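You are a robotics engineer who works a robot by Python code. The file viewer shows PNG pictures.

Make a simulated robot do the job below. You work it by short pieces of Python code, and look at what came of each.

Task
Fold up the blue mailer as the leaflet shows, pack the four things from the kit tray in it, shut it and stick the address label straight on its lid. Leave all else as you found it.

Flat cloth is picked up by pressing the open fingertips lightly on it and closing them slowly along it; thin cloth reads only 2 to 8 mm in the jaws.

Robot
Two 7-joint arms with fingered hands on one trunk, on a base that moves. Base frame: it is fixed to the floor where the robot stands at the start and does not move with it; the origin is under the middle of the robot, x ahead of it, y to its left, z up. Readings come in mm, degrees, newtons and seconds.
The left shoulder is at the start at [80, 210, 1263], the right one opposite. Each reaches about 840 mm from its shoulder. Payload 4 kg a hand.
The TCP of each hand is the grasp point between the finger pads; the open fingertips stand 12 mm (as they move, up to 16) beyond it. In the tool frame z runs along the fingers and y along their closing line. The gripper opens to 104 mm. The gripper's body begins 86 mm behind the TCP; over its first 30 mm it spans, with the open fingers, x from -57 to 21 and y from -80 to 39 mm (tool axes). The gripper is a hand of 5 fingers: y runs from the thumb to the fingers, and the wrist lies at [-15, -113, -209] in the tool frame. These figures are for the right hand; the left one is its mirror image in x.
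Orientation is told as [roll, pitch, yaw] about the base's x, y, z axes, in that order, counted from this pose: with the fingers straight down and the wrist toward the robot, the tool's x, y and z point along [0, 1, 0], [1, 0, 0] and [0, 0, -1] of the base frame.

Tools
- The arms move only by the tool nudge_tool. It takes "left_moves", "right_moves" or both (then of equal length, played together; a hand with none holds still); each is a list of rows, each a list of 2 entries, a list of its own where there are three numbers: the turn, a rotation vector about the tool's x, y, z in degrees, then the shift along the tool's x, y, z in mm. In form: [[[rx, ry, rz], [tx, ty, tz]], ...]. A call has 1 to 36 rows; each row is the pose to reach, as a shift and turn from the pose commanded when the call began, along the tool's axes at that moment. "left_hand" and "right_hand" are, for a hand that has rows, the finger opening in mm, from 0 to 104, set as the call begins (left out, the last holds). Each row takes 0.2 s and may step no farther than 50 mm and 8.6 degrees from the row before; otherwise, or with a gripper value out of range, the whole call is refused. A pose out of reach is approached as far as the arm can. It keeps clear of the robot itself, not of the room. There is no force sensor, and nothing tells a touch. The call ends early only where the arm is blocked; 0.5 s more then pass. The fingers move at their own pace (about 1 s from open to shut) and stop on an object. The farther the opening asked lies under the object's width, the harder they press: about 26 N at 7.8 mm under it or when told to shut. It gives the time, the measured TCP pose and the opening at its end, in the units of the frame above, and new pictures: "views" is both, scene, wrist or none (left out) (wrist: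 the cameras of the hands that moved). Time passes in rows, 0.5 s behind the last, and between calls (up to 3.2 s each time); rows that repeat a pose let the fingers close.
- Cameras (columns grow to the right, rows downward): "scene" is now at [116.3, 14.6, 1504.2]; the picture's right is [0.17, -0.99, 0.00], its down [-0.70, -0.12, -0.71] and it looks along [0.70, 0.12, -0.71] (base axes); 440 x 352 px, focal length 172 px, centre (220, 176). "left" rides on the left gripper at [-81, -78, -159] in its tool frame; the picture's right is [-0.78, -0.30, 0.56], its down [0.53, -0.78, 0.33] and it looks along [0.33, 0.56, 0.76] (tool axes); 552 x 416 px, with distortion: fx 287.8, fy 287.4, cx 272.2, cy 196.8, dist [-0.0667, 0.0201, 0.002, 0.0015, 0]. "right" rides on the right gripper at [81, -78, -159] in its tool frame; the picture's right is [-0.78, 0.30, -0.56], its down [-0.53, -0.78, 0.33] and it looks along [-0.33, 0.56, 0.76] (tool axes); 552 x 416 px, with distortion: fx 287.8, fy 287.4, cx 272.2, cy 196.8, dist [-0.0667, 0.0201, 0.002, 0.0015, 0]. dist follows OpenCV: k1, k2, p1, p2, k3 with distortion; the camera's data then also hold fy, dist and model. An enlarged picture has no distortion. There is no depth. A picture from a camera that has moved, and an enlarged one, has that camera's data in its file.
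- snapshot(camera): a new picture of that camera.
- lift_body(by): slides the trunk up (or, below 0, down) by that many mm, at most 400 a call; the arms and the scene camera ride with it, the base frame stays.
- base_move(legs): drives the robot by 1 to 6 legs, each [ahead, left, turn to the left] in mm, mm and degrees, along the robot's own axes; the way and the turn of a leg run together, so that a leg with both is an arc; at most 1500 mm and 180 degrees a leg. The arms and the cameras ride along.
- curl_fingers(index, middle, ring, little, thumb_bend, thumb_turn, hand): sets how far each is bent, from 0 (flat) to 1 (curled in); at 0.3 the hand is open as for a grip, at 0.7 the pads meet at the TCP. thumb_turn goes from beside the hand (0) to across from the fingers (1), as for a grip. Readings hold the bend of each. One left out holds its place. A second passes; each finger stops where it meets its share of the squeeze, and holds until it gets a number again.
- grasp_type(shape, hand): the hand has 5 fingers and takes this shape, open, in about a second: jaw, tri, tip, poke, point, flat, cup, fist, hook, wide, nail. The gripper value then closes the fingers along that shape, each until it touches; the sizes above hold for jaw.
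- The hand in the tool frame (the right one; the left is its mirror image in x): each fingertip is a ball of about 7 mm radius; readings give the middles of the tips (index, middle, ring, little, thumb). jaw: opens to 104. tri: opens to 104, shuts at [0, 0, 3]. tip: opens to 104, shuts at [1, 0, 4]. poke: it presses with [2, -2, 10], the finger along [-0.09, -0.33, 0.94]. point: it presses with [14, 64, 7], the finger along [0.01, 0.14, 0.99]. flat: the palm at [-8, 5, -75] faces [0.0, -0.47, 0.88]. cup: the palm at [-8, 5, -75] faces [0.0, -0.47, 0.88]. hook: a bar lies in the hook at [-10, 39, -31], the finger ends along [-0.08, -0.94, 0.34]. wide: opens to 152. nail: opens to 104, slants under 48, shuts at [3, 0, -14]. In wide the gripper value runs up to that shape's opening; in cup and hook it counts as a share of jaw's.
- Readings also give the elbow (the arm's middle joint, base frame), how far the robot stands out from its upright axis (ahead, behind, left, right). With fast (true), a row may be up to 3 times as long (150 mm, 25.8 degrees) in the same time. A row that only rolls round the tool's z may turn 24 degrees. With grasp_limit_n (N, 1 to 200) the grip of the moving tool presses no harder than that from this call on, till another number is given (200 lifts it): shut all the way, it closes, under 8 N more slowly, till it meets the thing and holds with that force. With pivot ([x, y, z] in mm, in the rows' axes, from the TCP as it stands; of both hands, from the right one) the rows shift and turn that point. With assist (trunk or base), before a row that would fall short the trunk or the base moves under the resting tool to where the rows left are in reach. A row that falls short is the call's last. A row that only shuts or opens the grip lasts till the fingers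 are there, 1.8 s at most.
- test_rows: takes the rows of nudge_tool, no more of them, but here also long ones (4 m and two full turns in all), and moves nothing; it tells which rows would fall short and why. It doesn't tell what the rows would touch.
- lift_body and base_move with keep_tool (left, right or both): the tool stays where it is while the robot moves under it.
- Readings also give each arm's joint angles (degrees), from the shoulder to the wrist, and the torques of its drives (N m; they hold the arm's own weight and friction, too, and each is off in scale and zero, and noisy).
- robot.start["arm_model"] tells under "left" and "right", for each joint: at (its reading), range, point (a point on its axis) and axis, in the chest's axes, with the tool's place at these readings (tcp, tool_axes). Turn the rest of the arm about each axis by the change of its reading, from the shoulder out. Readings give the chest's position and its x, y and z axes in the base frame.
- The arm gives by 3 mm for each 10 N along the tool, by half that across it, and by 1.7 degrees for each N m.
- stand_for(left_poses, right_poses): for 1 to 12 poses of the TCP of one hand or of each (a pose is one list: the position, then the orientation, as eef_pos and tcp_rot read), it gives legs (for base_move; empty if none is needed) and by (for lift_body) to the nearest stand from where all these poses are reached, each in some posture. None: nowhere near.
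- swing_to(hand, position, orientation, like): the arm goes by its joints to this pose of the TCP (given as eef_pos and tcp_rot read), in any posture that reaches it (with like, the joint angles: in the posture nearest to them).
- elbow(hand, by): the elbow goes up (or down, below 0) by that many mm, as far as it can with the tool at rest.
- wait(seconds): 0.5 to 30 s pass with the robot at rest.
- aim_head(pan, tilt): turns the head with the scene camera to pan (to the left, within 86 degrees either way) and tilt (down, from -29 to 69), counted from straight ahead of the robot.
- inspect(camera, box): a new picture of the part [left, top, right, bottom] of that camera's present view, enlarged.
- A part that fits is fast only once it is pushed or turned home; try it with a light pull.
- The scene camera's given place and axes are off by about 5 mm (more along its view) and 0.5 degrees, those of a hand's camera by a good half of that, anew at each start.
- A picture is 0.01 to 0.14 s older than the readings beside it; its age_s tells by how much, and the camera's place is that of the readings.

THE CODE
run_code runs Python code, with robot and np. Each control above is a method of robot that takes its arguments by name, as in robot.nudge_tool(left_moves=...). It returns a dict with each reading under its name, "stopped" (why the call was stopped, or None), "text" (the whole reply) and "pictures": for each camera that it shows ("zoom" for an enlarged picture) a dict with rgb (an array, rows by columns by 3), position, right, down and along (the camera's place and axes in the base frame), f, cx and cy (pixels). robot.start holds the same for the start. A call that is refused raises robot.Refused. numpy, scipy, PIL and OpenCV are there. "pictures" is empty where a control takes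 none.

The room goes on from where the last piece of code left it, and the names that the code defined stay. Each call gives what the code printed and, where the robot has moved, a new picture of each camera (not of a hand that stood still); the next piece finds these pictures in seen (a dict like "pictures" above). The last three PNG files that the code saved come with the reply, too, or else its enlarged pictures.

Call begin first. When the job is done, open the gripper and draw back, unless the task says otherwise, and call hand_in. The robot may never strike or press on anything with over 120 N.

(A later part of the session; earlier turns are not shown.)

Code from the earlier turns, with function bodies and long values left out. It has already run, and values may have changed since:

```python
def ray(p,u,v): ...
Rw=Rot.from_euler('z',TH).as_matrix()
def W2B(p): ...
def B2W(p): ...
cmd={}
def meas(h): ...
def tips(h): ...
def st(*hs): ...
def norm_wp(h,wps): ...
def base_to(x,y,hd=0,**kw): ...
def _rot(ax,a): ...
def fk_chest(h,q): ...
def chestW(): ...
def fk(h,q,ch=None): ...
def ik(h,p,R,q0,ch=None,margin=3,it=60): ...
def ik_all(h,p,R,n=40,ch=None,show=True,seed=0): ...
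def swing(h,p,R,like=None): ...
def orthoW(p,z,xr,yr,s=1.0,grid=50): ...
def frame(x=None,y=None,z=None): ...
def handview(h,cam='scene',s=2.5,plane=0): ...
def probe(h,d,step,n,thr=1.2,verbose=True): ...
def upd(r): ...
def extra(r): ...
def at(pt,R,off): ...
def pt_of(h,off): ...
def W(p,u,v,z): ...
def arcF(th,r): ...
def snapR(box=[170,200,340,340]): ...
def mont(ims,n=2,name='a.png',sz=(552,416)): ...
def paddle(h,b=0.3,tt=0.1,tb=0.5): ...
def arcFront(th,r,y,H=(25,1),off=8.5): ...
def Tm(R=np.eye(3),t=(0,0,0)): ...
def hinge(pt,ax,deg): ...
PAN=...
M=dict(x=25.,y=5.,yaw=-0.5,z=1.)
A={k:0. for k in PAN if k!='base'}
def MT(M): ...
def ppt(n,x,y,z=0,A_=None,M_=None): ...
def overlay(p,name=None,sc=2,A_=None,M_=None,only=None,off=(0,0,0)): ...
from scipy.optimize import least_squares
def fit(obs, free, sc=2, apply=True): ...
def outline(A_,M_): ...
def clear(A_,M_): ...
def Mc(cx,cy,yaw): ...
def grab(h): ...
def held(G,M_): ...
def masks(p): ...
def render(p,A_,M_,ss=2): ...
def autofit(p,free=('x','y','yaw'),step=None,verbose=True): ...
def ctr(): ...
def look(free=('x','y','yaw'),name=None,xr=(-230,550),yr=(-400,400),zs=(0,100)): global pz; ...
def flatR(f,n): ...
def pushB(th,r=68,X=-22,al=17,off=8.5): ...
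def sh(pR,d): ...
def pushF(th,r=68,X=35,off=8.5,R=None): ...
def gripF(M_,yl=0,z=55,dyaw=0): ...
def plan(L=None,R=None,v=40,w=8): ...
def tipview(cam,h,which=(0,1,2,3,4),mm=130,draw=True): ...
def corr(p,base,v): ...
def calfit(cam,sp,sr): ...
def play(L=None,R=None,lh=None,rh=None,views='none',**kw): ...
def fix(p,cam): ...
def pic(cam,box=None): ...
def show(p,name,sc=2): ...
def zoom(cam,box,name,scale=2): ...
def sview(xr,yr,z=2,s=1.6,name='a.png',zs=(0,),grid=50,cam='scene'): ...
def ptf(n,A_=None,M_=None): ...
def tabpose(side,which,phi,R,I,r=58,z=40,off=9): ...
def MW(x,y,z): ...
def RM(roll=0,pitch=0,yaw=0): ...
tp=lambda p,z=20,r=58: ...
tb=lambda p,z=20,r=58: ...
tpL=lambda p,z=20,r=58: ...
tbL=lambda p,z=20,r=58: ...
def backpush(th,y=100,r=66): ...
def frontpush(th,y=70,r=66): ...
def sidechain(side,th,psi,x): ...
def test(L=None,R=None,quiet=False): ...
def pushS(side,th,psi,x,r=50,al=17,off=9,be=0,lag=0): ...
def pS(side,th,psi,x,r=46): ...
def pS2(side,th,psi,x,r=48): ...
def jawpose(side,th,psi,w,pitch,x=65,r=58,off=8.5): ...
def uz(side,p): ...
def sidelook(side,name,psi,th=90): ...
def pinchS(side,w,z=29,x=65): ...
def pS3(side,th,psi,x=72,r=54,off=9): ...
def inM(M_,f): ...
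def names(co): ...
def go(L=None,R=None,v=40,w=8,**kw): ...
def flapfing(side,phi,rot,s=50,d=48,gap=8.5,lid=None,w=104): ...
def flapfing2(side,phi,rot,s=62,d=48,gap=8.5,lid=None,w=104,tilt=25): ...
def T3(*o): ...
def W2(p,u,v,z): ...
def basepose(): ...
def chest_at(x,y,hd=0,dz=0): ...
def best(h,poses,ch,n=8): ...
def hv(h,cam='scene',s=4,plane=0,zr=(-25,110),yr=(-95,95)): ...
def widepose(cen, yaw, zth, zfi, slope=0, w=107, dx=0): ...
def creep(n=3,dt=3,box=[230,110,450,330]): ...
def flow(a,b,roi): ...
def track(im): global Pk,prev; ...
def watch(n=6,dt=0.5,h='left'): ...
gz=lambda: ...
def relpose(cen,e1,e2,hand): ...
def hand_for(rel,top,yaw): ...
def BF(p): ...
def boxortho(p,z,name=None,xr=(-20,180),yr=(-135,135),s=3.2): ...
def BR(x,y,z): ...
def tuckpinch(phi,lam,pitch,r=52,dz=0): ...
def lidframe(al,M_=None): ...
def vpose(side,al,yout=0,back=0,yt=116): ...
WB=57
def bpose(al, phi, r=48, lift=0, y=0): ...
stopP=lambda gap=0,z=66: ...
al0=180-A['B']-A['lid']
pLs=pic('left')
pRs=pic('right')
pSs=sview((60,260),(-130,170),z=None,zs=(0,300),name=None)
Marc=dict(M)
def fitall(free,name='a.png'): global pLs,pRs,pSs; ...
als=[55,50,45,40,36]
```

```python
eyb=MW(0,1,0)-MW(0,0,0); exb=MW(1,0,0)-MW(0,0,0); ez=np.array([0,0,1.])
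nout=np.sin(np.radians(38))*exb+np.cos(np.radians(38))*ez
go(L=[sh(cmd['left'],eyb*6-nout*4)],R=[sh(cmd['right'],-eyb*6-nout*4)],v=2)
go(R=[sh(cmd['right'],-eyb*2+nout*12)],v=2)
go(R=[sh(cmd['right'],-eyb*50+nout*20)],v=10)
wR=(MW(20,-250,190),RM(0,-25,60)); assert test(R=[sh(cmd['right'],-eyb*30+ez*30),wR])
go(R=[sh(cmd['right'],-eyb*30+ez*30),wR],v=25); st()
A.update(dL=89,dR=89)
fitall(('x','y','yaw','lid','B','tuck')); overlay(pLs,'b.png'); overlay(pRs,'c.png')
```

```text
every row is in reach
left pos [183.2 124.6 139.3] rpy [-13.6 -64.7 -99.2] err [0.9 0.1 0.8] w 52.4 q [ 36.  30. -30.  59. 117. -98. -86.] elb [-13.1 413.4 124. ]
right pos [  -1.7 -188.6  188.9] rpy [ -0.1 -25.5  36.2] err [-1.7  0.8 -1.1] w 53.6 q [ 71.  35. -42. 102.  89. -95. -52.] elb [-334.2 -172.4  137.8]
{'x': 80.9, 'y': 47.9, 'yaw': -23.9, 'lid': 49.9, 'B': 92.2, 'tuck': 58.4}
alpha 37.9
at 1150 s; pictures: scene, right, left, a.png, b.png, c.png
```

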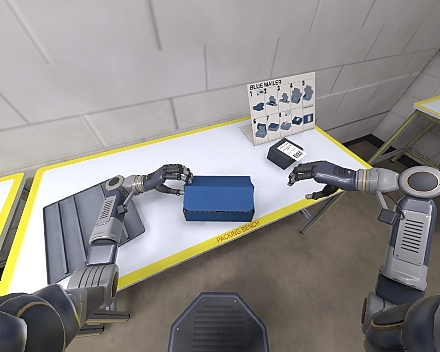

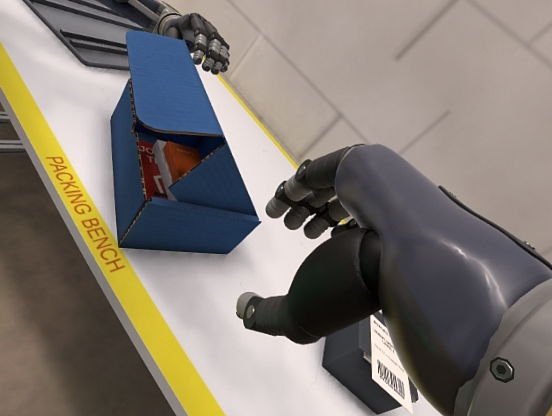

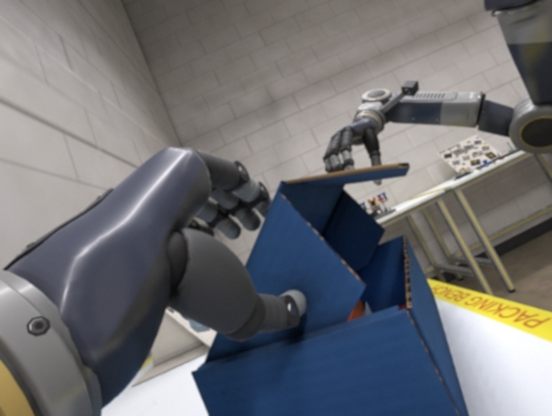

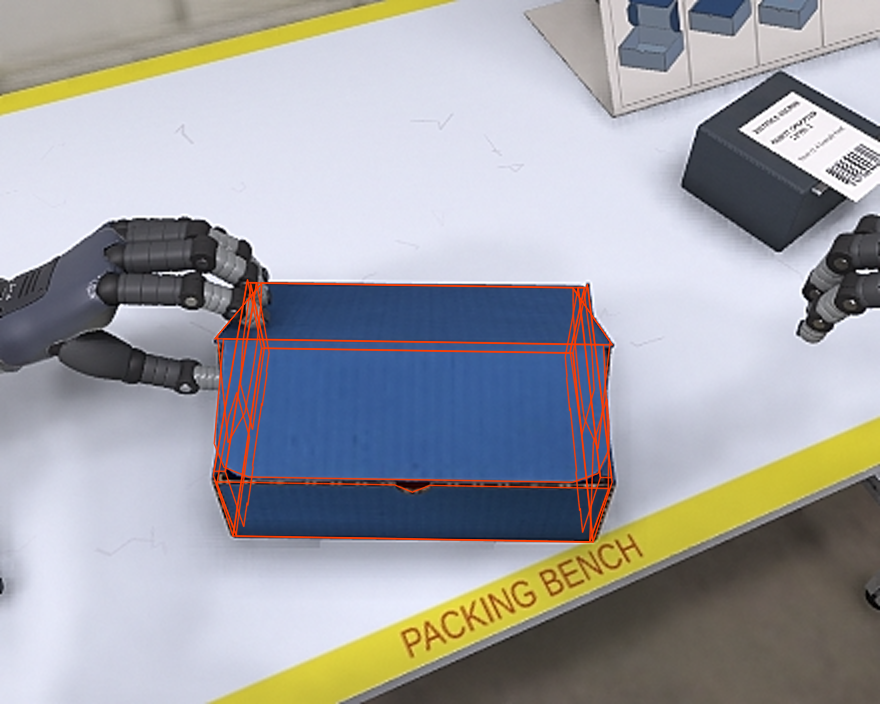

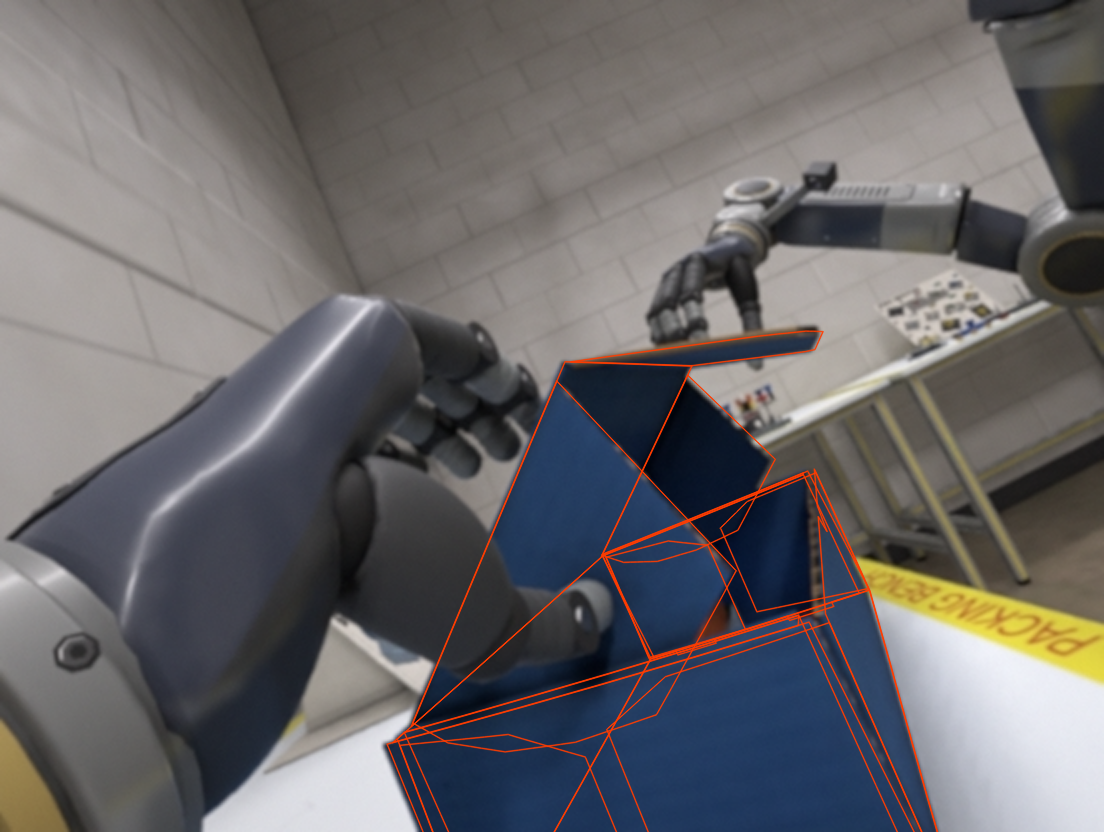

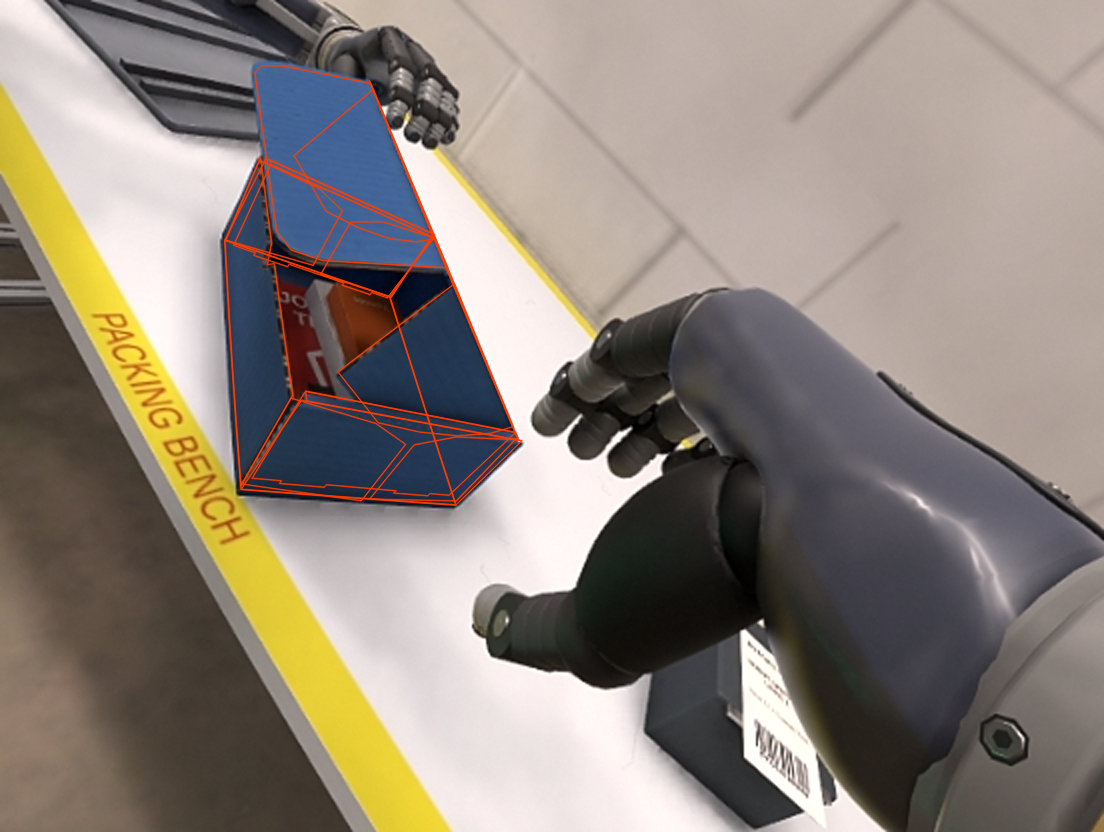

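```python
def hingex(): return BF(lidframe(30)[0])
print(hingex())
stopP=lambda gap=0,z=64:(MW(hingex()[0]+8+1.3+gap,0,z),RM(0,0,-90-3))
for hdo,bx_,by_,dz_ in [(-12,-450,0,0),(-12,-450,-30,0),(-18,-465,-20,0),(-18,-465,10,0),(-12,-440,-20,40)]:
    bp=MW(bx_,by_,0); ch=chest_at(bp[0],bp[1],M['yaw']+hdo,dz_); print(hdo,bx_,by_,dz_)
    print(' L',best('left',[cmd['left'],sh(stopP(10),[0,0,60]),stopP()],ch,n=5))
    print(' R',best('right',[bpose(38,57,lift=15),bpose(38,57),bpose(30,103),bpose(22,103)],ch,n=5))
```

```text
[156.4  -0.   85.4]
-12 -450 0 0
 L [(28, [65, 68, -119, 58, 14, 84, 58]), (31, [25, 93, -114, 47, -33, 61, 103]), (42, [28, 79, -96, 47, 122, -63, -73])]
 R [(18, [-10, 45, -55, 104, -6, -97, 52]), (12, [-10, 57, -53, 93, 17, -103, 53]), (32, [-6, 34, -60, 101, -20, -83, 55]), (22, [67, -44, -92, 101, -53, -32, 8])]
-12 -450 -30 0
 L [(19, [66, 41, -62, 55, -43, 96, 86]), (31, [30, 93, -112, 49, -36, 63, 102]), (44, [32, 78, -94, 49, 120, -65, -75])]
 R [(17, [-16, 47, -53, 99, -7, -98, 55]), (12, [-15, 58, -52, 88, 16, -103, 55]), (30, [-13, 37, -58, 97, -20, -85, 58]), (18, [67, -48, -93, 97, -63, -30, 15])]
-18 -465 -20 0
 L [(18, [70, 73, -129, 55, 24, 91, 54]), (42, [39, 82, -87, 51, -64, 72, 110]), (48, [39, 74, -88, 50, -68, 67, 107])]
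 R [(23, [-20, 50, -53, 93, -4, -92, 54]), (17, [-20, 61, -52, 81, 18, -98, 53]), (35, [-18, 40, -56, 91, -17, -80, 57]), (24, [73, -42, -104, 92, -57, -34, 16])]
-18 -465 10 0
 L [(21, [71, 37, -58, 59, 133, -94, -91]), (38, [35, 86, -97, 49, -53, 66, 110]), (44, [35, 78, -95, 49, 120, -63, -72])]
 R [(23, [-14, 48, -54, 98, -3, -92, 51]), (17, [-14, 60, -52, 85, 20, -98, 51]), (37, [-12, 37, -57, 95, -16, -78, 53]), (31, [75, -35, -109, 96, -48, -38, 14])]
-12 -440 -20 40
 L [(21, [68, 43, -76, 50, -34, 94, 76]), (40, [31, 81, -97, 50, 124, -64, -73]), (35, [25, 55, -49, 48, 74, -80, -74])]
 R [(22, [-12, 39, -57, 101, -12, -93, 55]), (15, [-13, 50, -53, 91, 11, -100, 55]), (29, [74, -37, -106, 97, -53, -47, 18]), (3, [1, 50, -98, 95, 161, 86, -89])]
at 1150 s; pictures: none, as the robot has not moved
```

```python
before=meas('left')[0]
bp=MW(-458,0,0); base_to(bp[0],bp[1],hd=M['yaw']-15,keep_tool='left'); st(); print(meas('left')[0]-before)
fitall(('x','y','yaw','lid','B','tuck'))
alh=180-A['B']-A['lid']
b0=bpose(alh,57,lift=0)
RB=[(MW(-20,-170,230),RM(0,-15,25)),sh(b0,ez*45),sh(b0,ez*12),b0,bpose(35,75),bpose(33,90),bpose(31,104),bpose(20,104)]
test(R=RB)
```

```text
base [-337.5  233.5] -38.400000000000006 None
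left pos [183.9 127.6 141.5] rpy [-14.2 -64.7 -98.6] err [0. 0. 0.] w 52.4 q [  54.   30.  -27.   59.  115. -103.  -85.] elb [-17.7 393.3 121.8]
right pos [-153.1 -231.3  188.9] rpy [ -0.  -25.   20.9] err [0. 0. 0.] w 53.6 q [ 71.  36. -43. 102.  88. -95. -52.] elb [-474.8 -130.5  139.1]
[0.7 3.1 2.2]
{'x': 80.1, 'y': 47.9, 'yaw': -23.5, 'lid': 49.8, 'B': 91.9, 'tuck': 58.7}
alpha 38.3
every row is in reach
at 1154 s; pictures: scene, right, a.png
```

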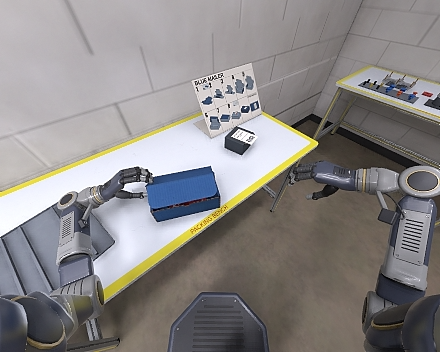

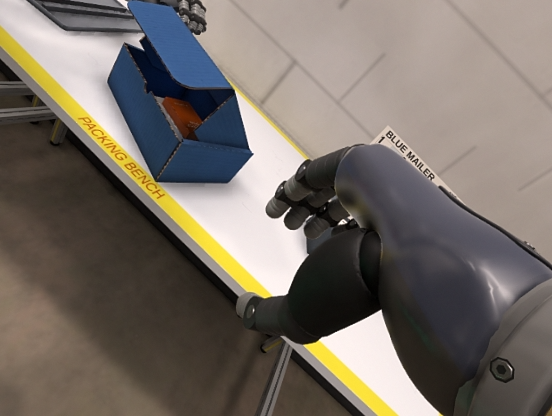

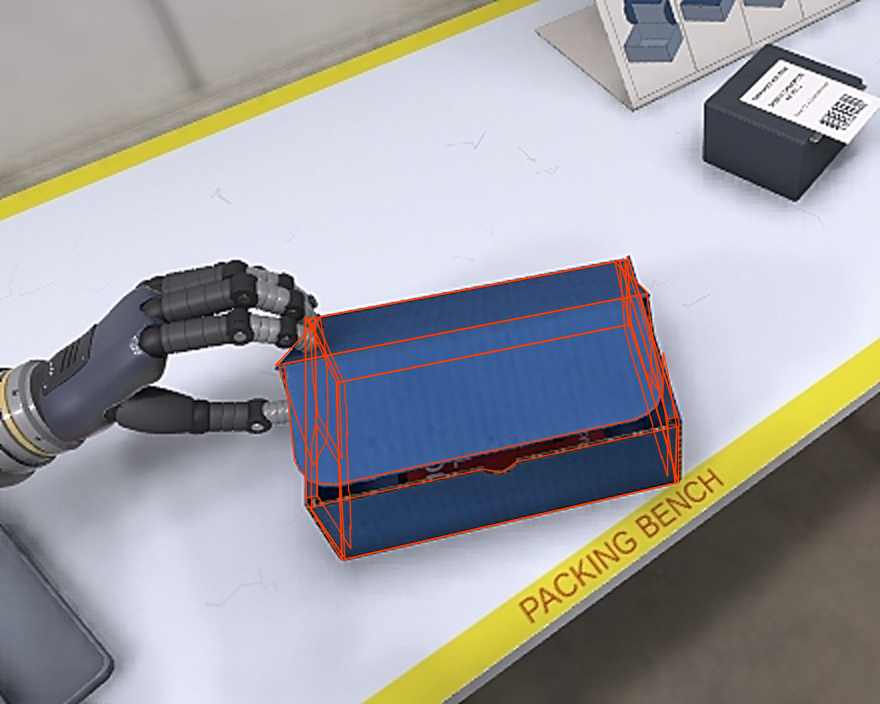

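```python
go(R=RB[:3],v=20,rh=WB); b1=bpose(alh-2.5,59); go(R=[b1],v=3); st('right'); print(BF(tips('right')))
fitall(('x','y','yaw','lid','B','tuck'),name=None); overlay(pLs,'c.png')
LS=[sh(cmd['left'],eyb*2+nout*10),sh(cmd['left'],eyb*50+nout*25),(MW(150,190,170),RM(0,0,-90)),(MW(195,80,150),RM(0,0,-93)),sh(stopP(22),ez*60),stopP(22),stopP(3)]
ok=test(L=LS)
```

```text
right pos [ 96.2  40.8 171.4] rpy [ -0.4  -2.9 -23.3] err [-1.   0.3  0.6] w 57.5 q [ -8.  60. -61.  93.  20. -98.  58.] elb [-197.  -127.2  233.5]
[[ 53.6   6.2 169.9]
 [ 52.6 -10.5 169.3]
 [ 53.5 -27.1 173. ]
 [ 55.3 -41.4 186.3]
 [-18.2   0.1 166.2]]
{'x': 81.3, 'y': 49.8, 'yaw': -23.8, 'lid': 52.0, 'B': 92.8, 'tuck': 56.0}
alpha 35.1
every row is in reach
at 1161 s; pictures: scene, right, c.png
```

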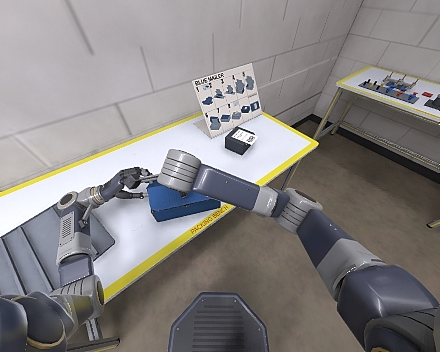

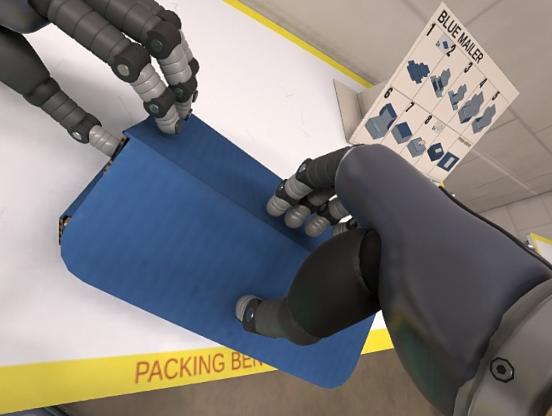

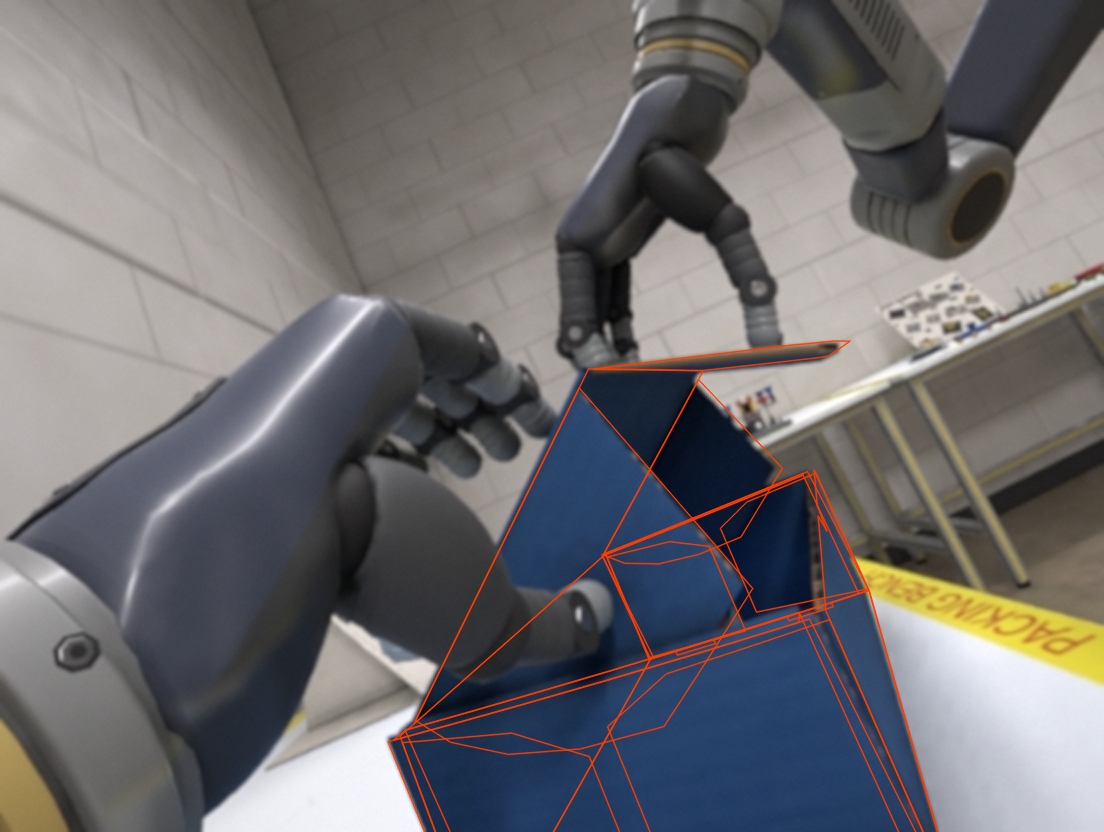

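```python
M.update(x=80.6,y=48.2,yaw=-23.6); A.update(B=92,lid=52,tuck=59)
LS=LS[:4]+[sh(stopP(22),ez*60),stopP(22),stopP(4)]
go(L=LS[:1],v=2); go(L=LS[1:2],v=10); go(L=LS[2:5],v=20,lh=80); go(L=LS[5:6],v=10); 
fitall(('x','y','yaw','lid','B','tuck'),name=None)
go(L=[stopP(4)],v=4); st(); print(BF(tips('left')))
fitall(('x','y','yaw','lid','B','tuck')); overlay(pLs,'b.png'); overlay(pRs,'c.png')
```

```text
{'x': 78.5, 'y': 46.9, 'yaw': -23.7, 'lid': 61.1, 'B': 89.1, 'tuck': 62.0}
alpha 29.8
left pos [237.5 -23.8  61.1] rpy [   0.1   -0.1 -116.6] err [-0.5 -0.7 -2.9] w 80.3 q [ 25.  61. -50.  47.  77. -81. -70.] elb [107.6 302.3 236. ]
right pos [ 96.5  40.6 171.2] rpy [ -0.4  -2.8 -23.4] err [-0.6  0.1  0.4] w 57.6 q [ -8.  60. -61.  93.  20. -98.  58.] elb [-194.6 -128.6  234.8]
[[164.9 -48.   58. ]
 [182.7 -48.5  57. ]
 [199.3 -49.6  61.1]
 [214.7 -50.   74.5]
 [175.9  47.1  58.7]]
{'x': 72.1, 'y': 52.6, 'yaw': -24.2, 'lid': 62.5, 'B': 85.5, 'tuck': 59.8}
alpha 32.0
at 1172 s; pictures: scene, left, a.png, b.png, c.png
```

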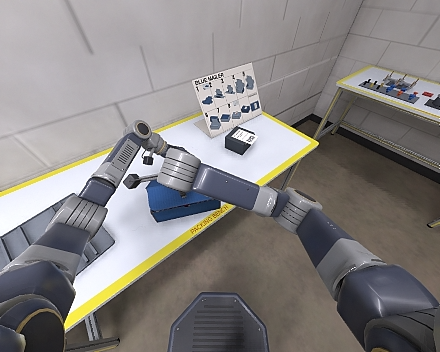

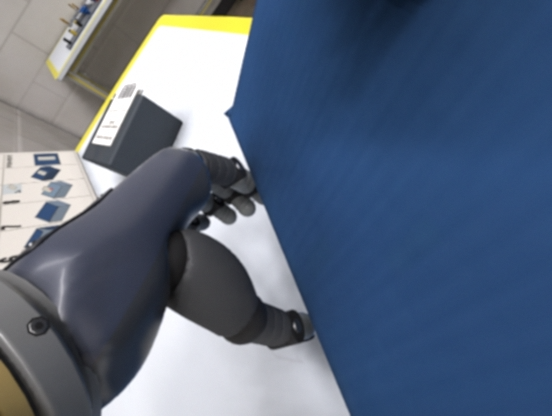

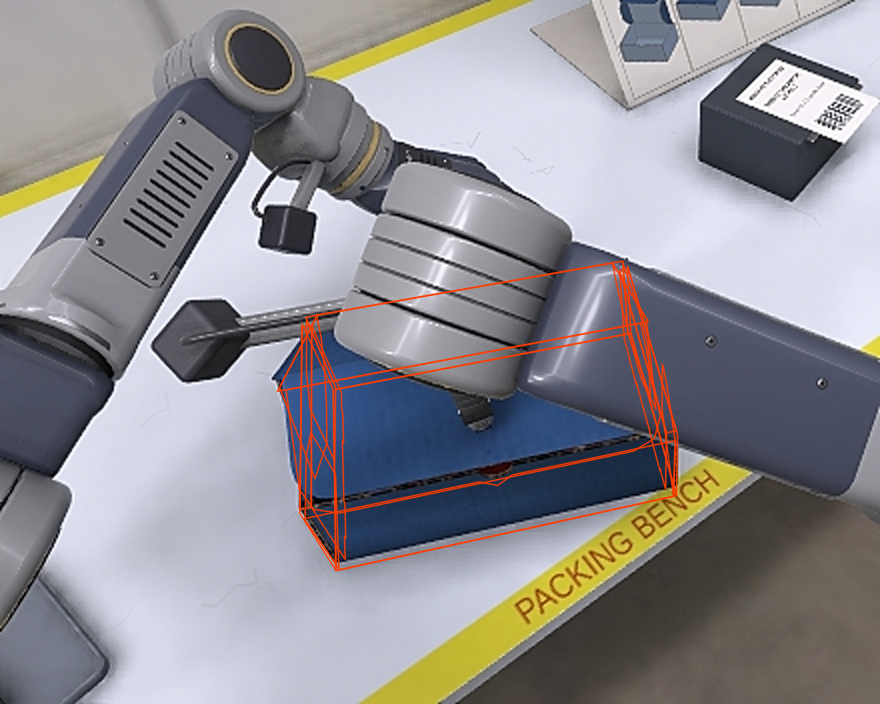

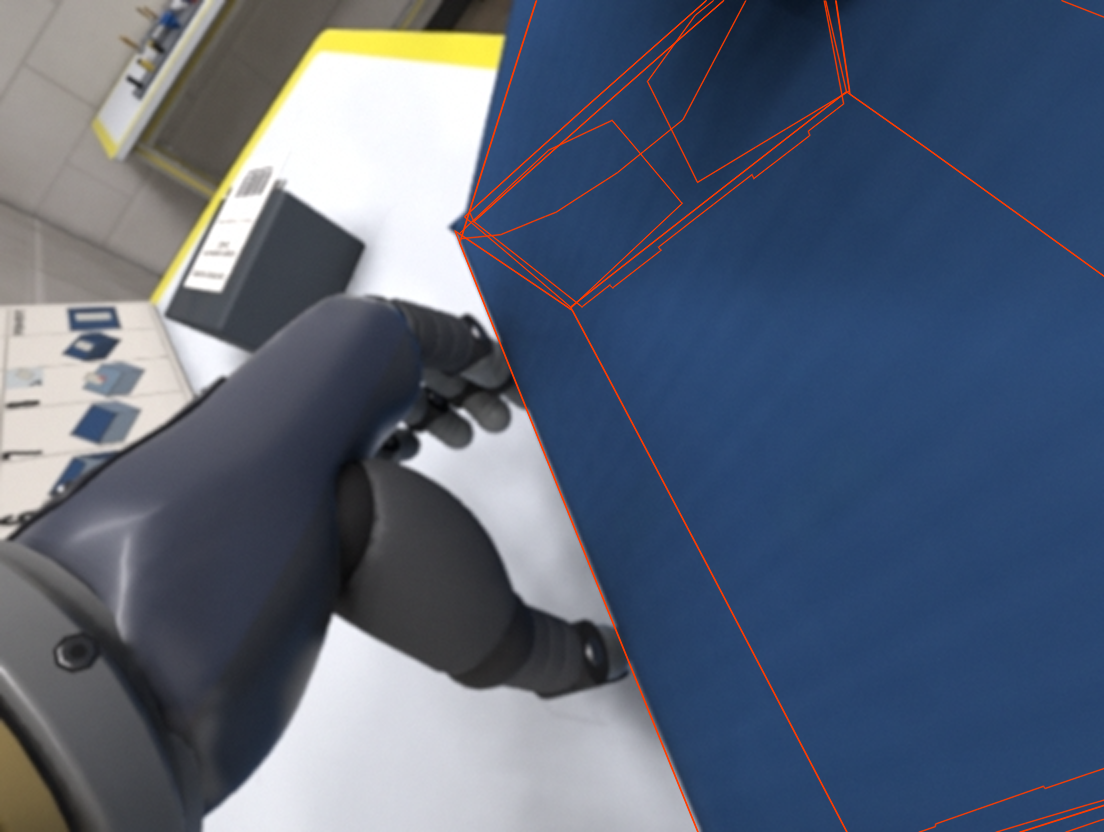

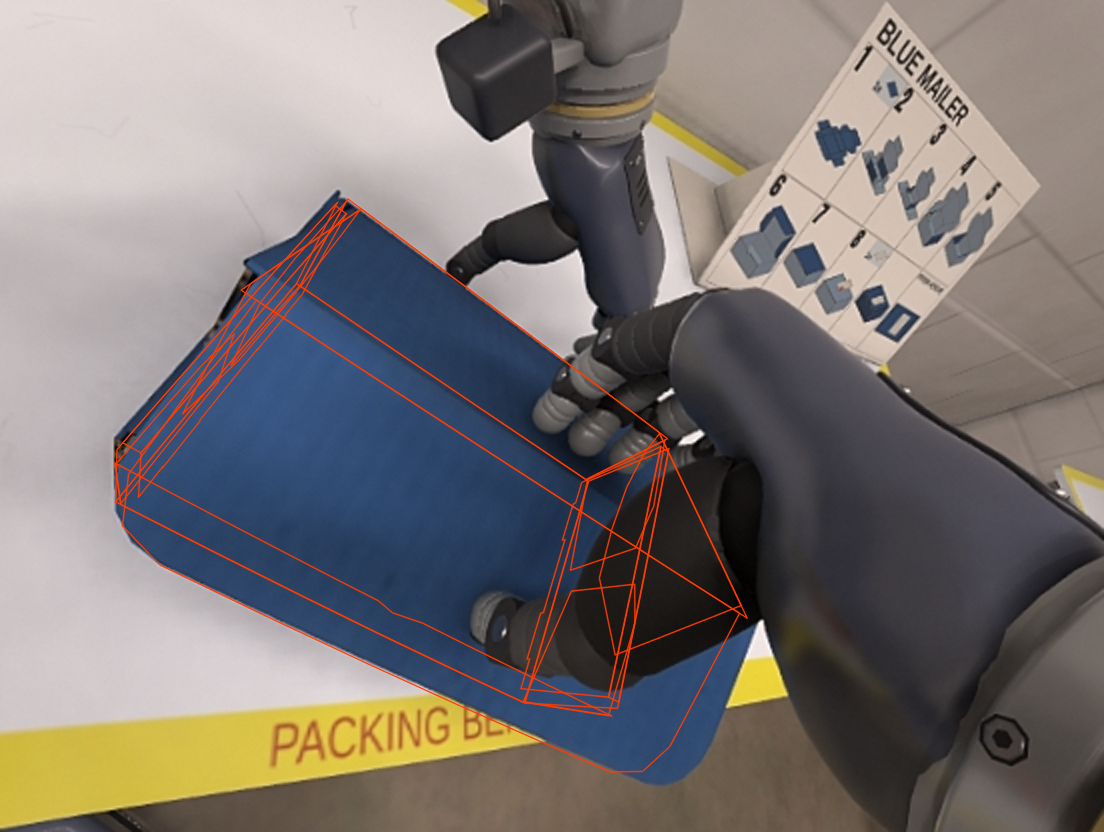

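```python
M.update(x=80.6,y=48.2,yaw=-23.6); A.update(B=91,lid=53.5,tuck=59)
print(BF(tips('left'))[[0,4]])
go(L=[(MW(172.5,0,65),RM(0,0,-86.5))],v=2,w=2); print(BF(tips('left'))[[0,4]])
go(R=[bpose(35,68),bpose(34.5,77),bpose(34,85),bpose(33.5,92)],v=3,w=2); st('right'); print(BF(tips('right'))[[0,1,4]])
A.update(lid=180-91-33.5,tuck=90)
def views():
    global pLs,pRs,pSs
    pLs=pic('left'); pRs=pic('right'); c=MW(50,0,0); pSs=sview((c[0]-120,c[0]+120),(c[1]-140,c[1]+140),z=None,zs=(0,180),name=None)
    overlay(pSs,'a.png'); overlay(pRs,'c.png')
views()
```

```text
[[163.4 -50.4  58. ]
 [174.6  44.8  58.7]]
[[169.1 -50.   60.4]
 [169.3  45.8  61.1]]
right pos [104.4  39.  149.9] rpy [ -0.3 -19.  -23.1] err [-2.2  2.2  0.4] w 58.3 q [ -2.  53. -74.  99.   0. -88.  66.] elb [-225.8 -137.   206. ]
[[ 60.4   6.9 157.3]
 [ 60.1  -9.6 157.5]
 [ -8.9   1.1 135. ]]
at 1176 s; pictures: scene, right, left, a.png, c.png
```

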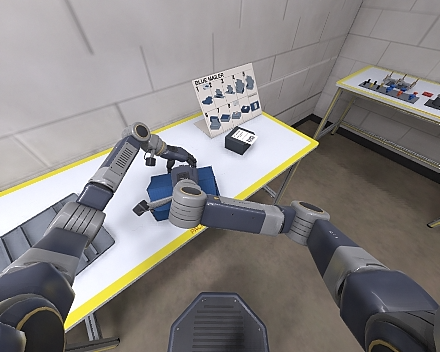

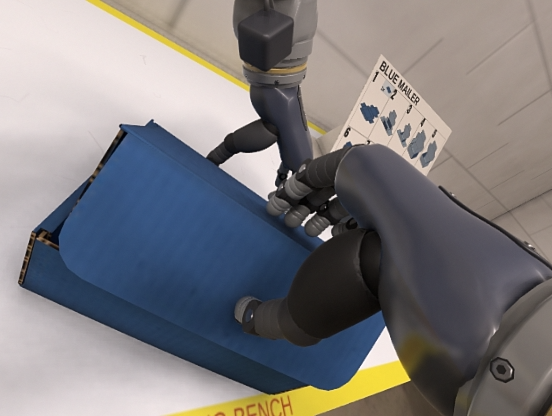

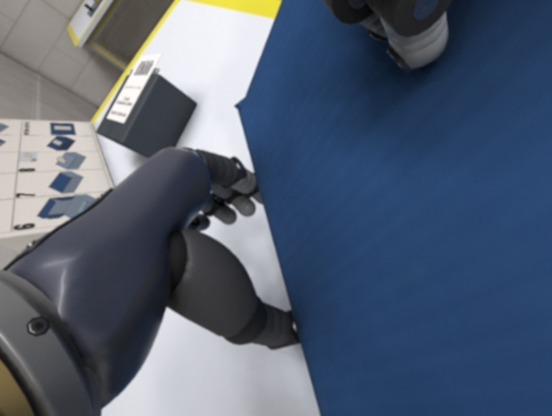

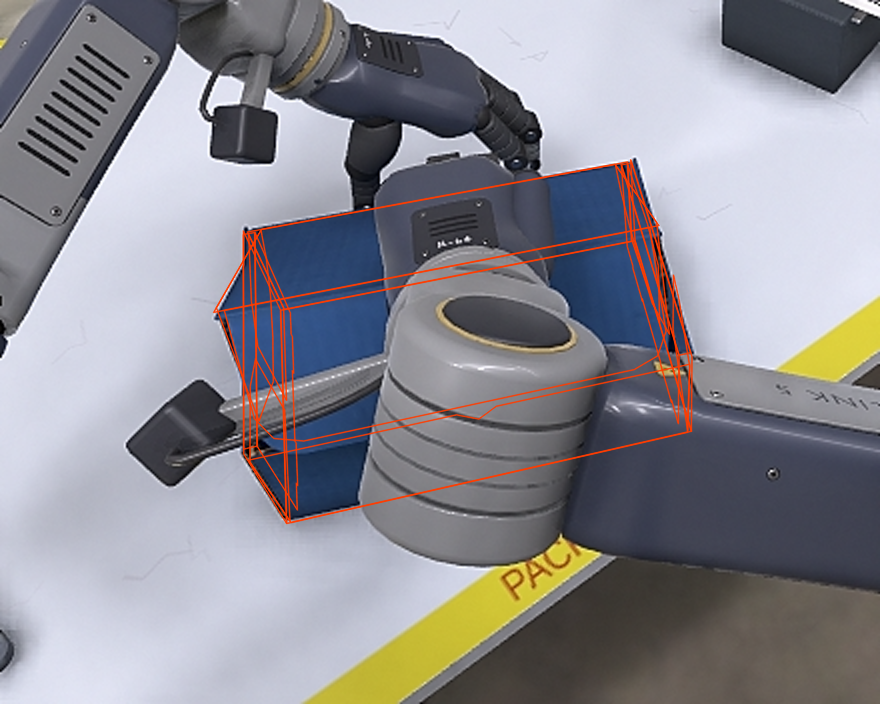

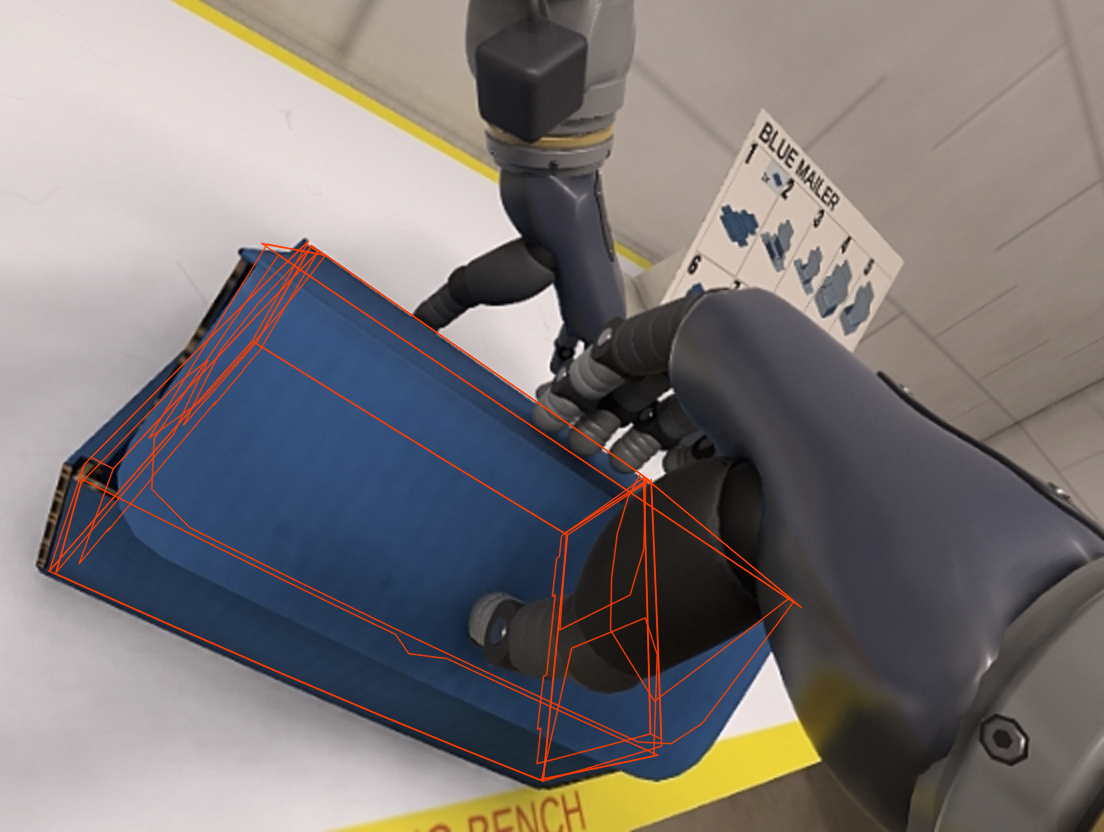

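```python
z1=pic('right',[0,100,230,300]); show(z1,'a.png'); overlay(z1,'b.png')
z2=pic('scene',[135,165,185,225]); show(z2,'c.png'); print(PAN['F'],PAN['SL'])
```

```text
('base', (0, 0, 0), (0, 1, 0), [(0, -122), (-84.5, -122), (-84.5, -11), (-74.5, 0), (-84.5, 11), (-84.5, 122), (0, 122)]) ('base', (0, 124.5, 0), (1, 0, 0), [(0, 124.5), (0, 209), (161.5, 209), (161.5, 124.5)])
at 1176 s; pictures: a.png, b.png, c.png
```

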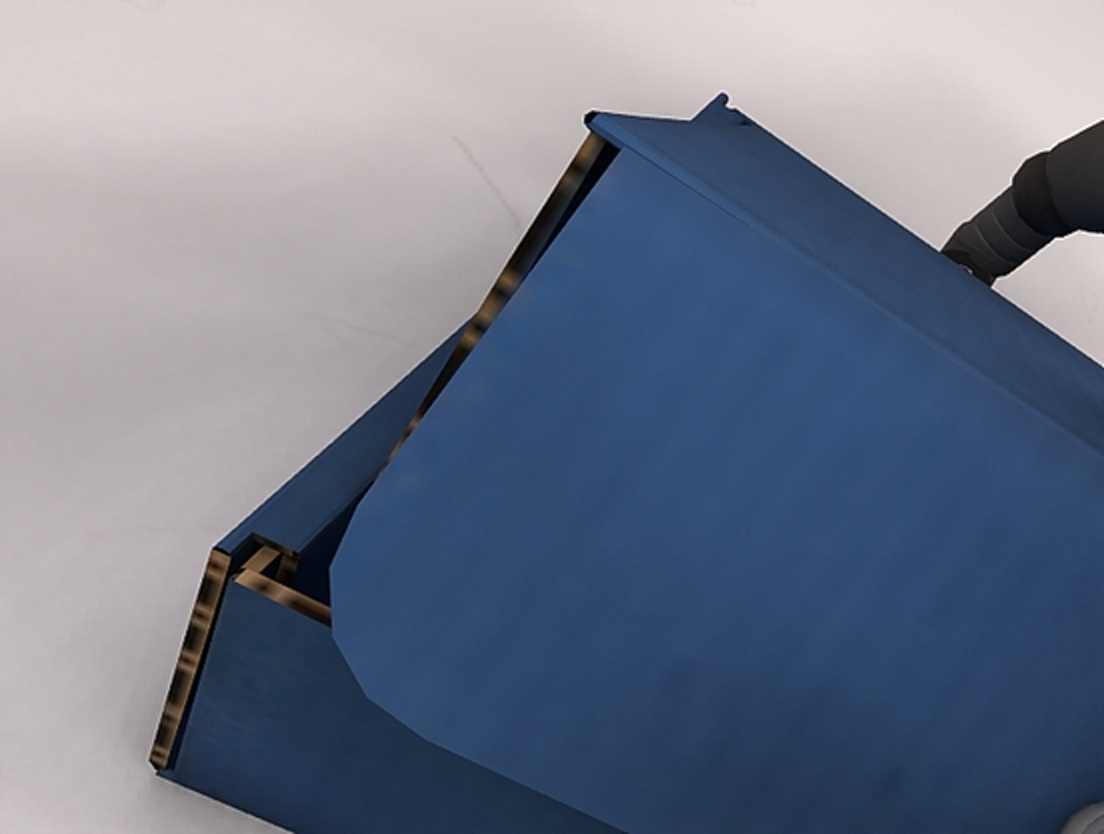

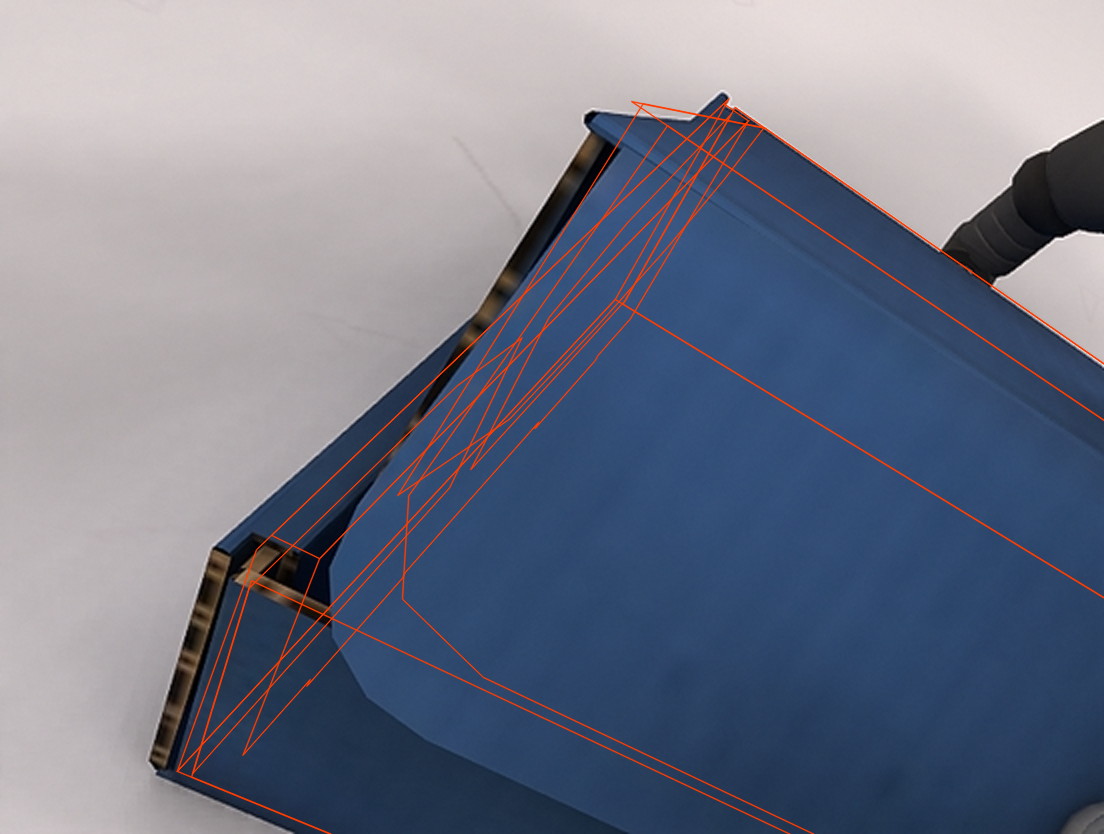

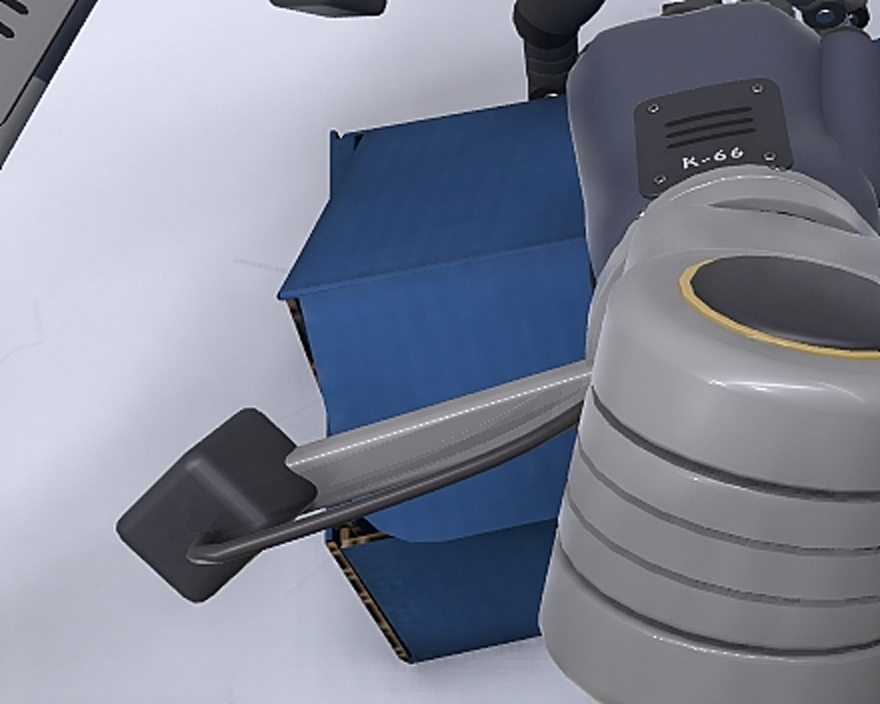

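```python
def TB(*o):
    X,res=T3(*o); return BF(X),res
print('lid corner',TB((z1,590,118),(z2,280,295)))
print('tuck tip',TB((z1,424,738),(z2,440,542)))
print('tuck tip2',TB((z1,367,697),(z2,402,540)))
print('front wall top-left',TB((z1,235,581),(z2,338,546)))
print('front bottom-left',TB((z1,158,772),(z2,410,661)))
print('side back corner',TB((z1,723,95),(z2,334,131)))
print('hinge left',TB((z1,750,121),(z2,362,134)))
```

```text
lid corner (array([ 35.2, 115.9, 159. ]), [1.4, 1.4])
tuck tip (array([-23.3,  87.3, 107.4]), [1.5, 1.5])
tuck tip2 (array([-27.1,  94.7, 119. ]), [1.4, 1.4])
front wall top-left (array([-11.7, 117.7,  99.2]), [1.5, 1.5])
front bottom-left (array([ -3.6, 121.8,  10.8]), [2.3, 2.3])
side back corner (array([171.1, 125.1,  76.4]), [1.4, 1.4])
hinge left (array([166.2, 115.5,  77.8]), [1.6, 1.6])
at 1176 s; pictures: none, as the robot has not moved
```

```python
def fitB(z1,corner,tip,hinge_=None):
    obs=[(z1,'lid',403,113.5,*corner),(z1,'tuck',481,88,*tip)]
    def res(v):
        A_=dict(A,lid=v[0],tuck=v[1]); o=[]
        for p,n,x,y,u,vv in obs:
            X=W2B(ppt(n,x,y,-1.3,A_)); c,r=ray(p,(u+.5)/2-.5,(vv+.5)/2-.5); d=X-c; e=d-r*(d@r); e=Rw.T@e; o+=[e@exb,e@ez]
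        return o
    s=least_squares(res,[A['lid'],A['tuck']]); A.update(lid=s.x[0],tuck=s.x[1])
    print('alpha',round(180-A['B']-A['lid'],1),'tuck',round(A['tuck'],1),'res',np.round(s.fun,1),'crease',BF(ppt('lid',403,0)),'tip',BF(ppt('tuck',481,0)),'wall',BF(ppt('F',-84.5,0)))
fitB(z1,(596,124),(424,738)); overlay(z1,'b.png'); print(BF(tips('right')),BF(tips('left'))[[0,4]])
```

```text
alpha 31.2 tuck 81.8 res [ 0.3 -0.2  0.  -0. ] crease [ 25.4  -0.  165.8] tip [-23.5  -0.  106.2] wall [-4.4  0.  85.4]
[[ 60.4   6.9 157.3]
 [ 60.1  -9.6 157.5]
 [ 59.7 -25.7 161.3]
 [ 57.8 -40.1 174.6]
 [ -8.9   1.1 135. ]] [[168.7 -50.2  60.6]
 [169.1  45.6  61.3]]
at 1176 s; pictures: b.png
```

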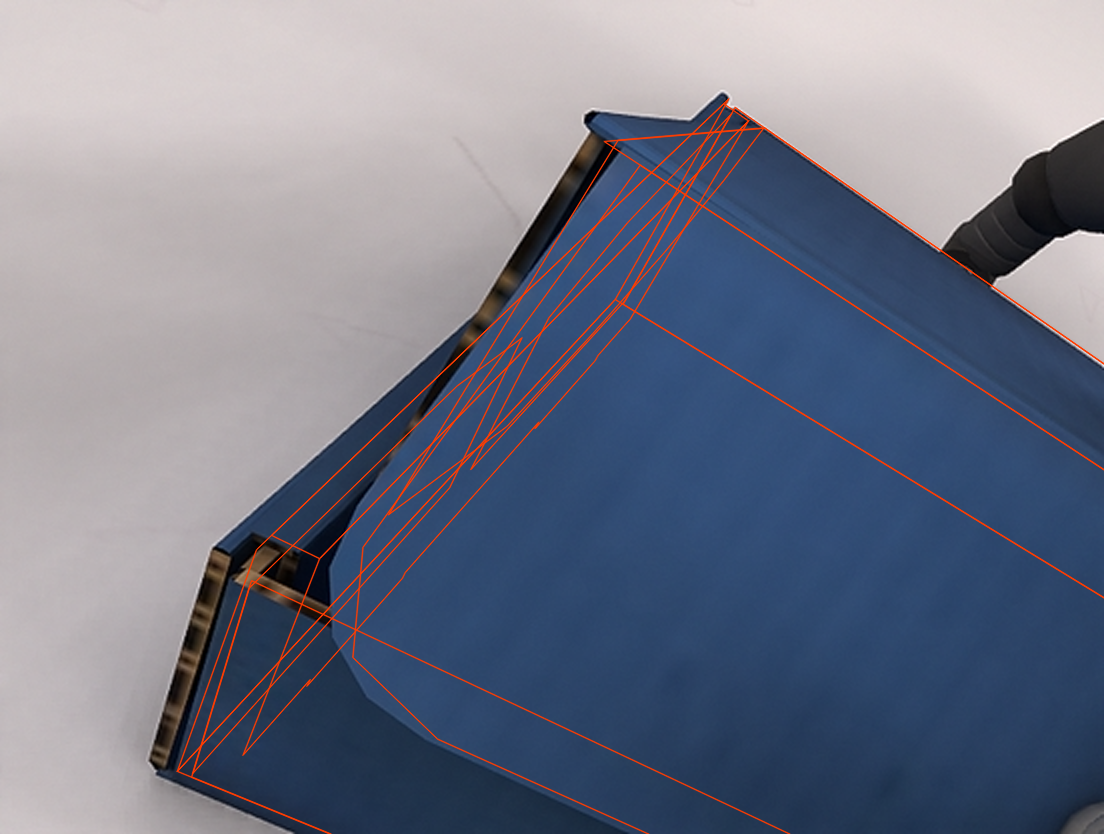

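```python
A['B']=90.5
go(R=[bpose(34,99,r=46),bpose(33.5,104,r=46),bpose(33,109,r=46)],v=2,w=2); st('right'); print(BF(tips('right'))[[0,1,4]],BF(tips('left'))[[0,4]])
z1=pic('right',[0,100,230,300]); show(z1,'a.png'); z2=pic('scene',[135,165,185,225]); show(z2,'c.png')
```

```text
right pos [116.4  32.3 142.4] rpy [ -0.1 -17.  -23.6] err [-2.4  0.8  1.3] w 56.2 q [ -3.  53. -72.  96.   2. -86.  65.] elb [-223.7 -133.4  209.2]
[[ 74.4   5.1 150.5]
 [ 73.9 -11.3 148.8]
 [  5.2  -0.6 129.6]] [[169.  -50.3  60.5]
 [169.7  45.5  61.2]]
at 1179 s; pictures: scene, right, a.png, c.png
```

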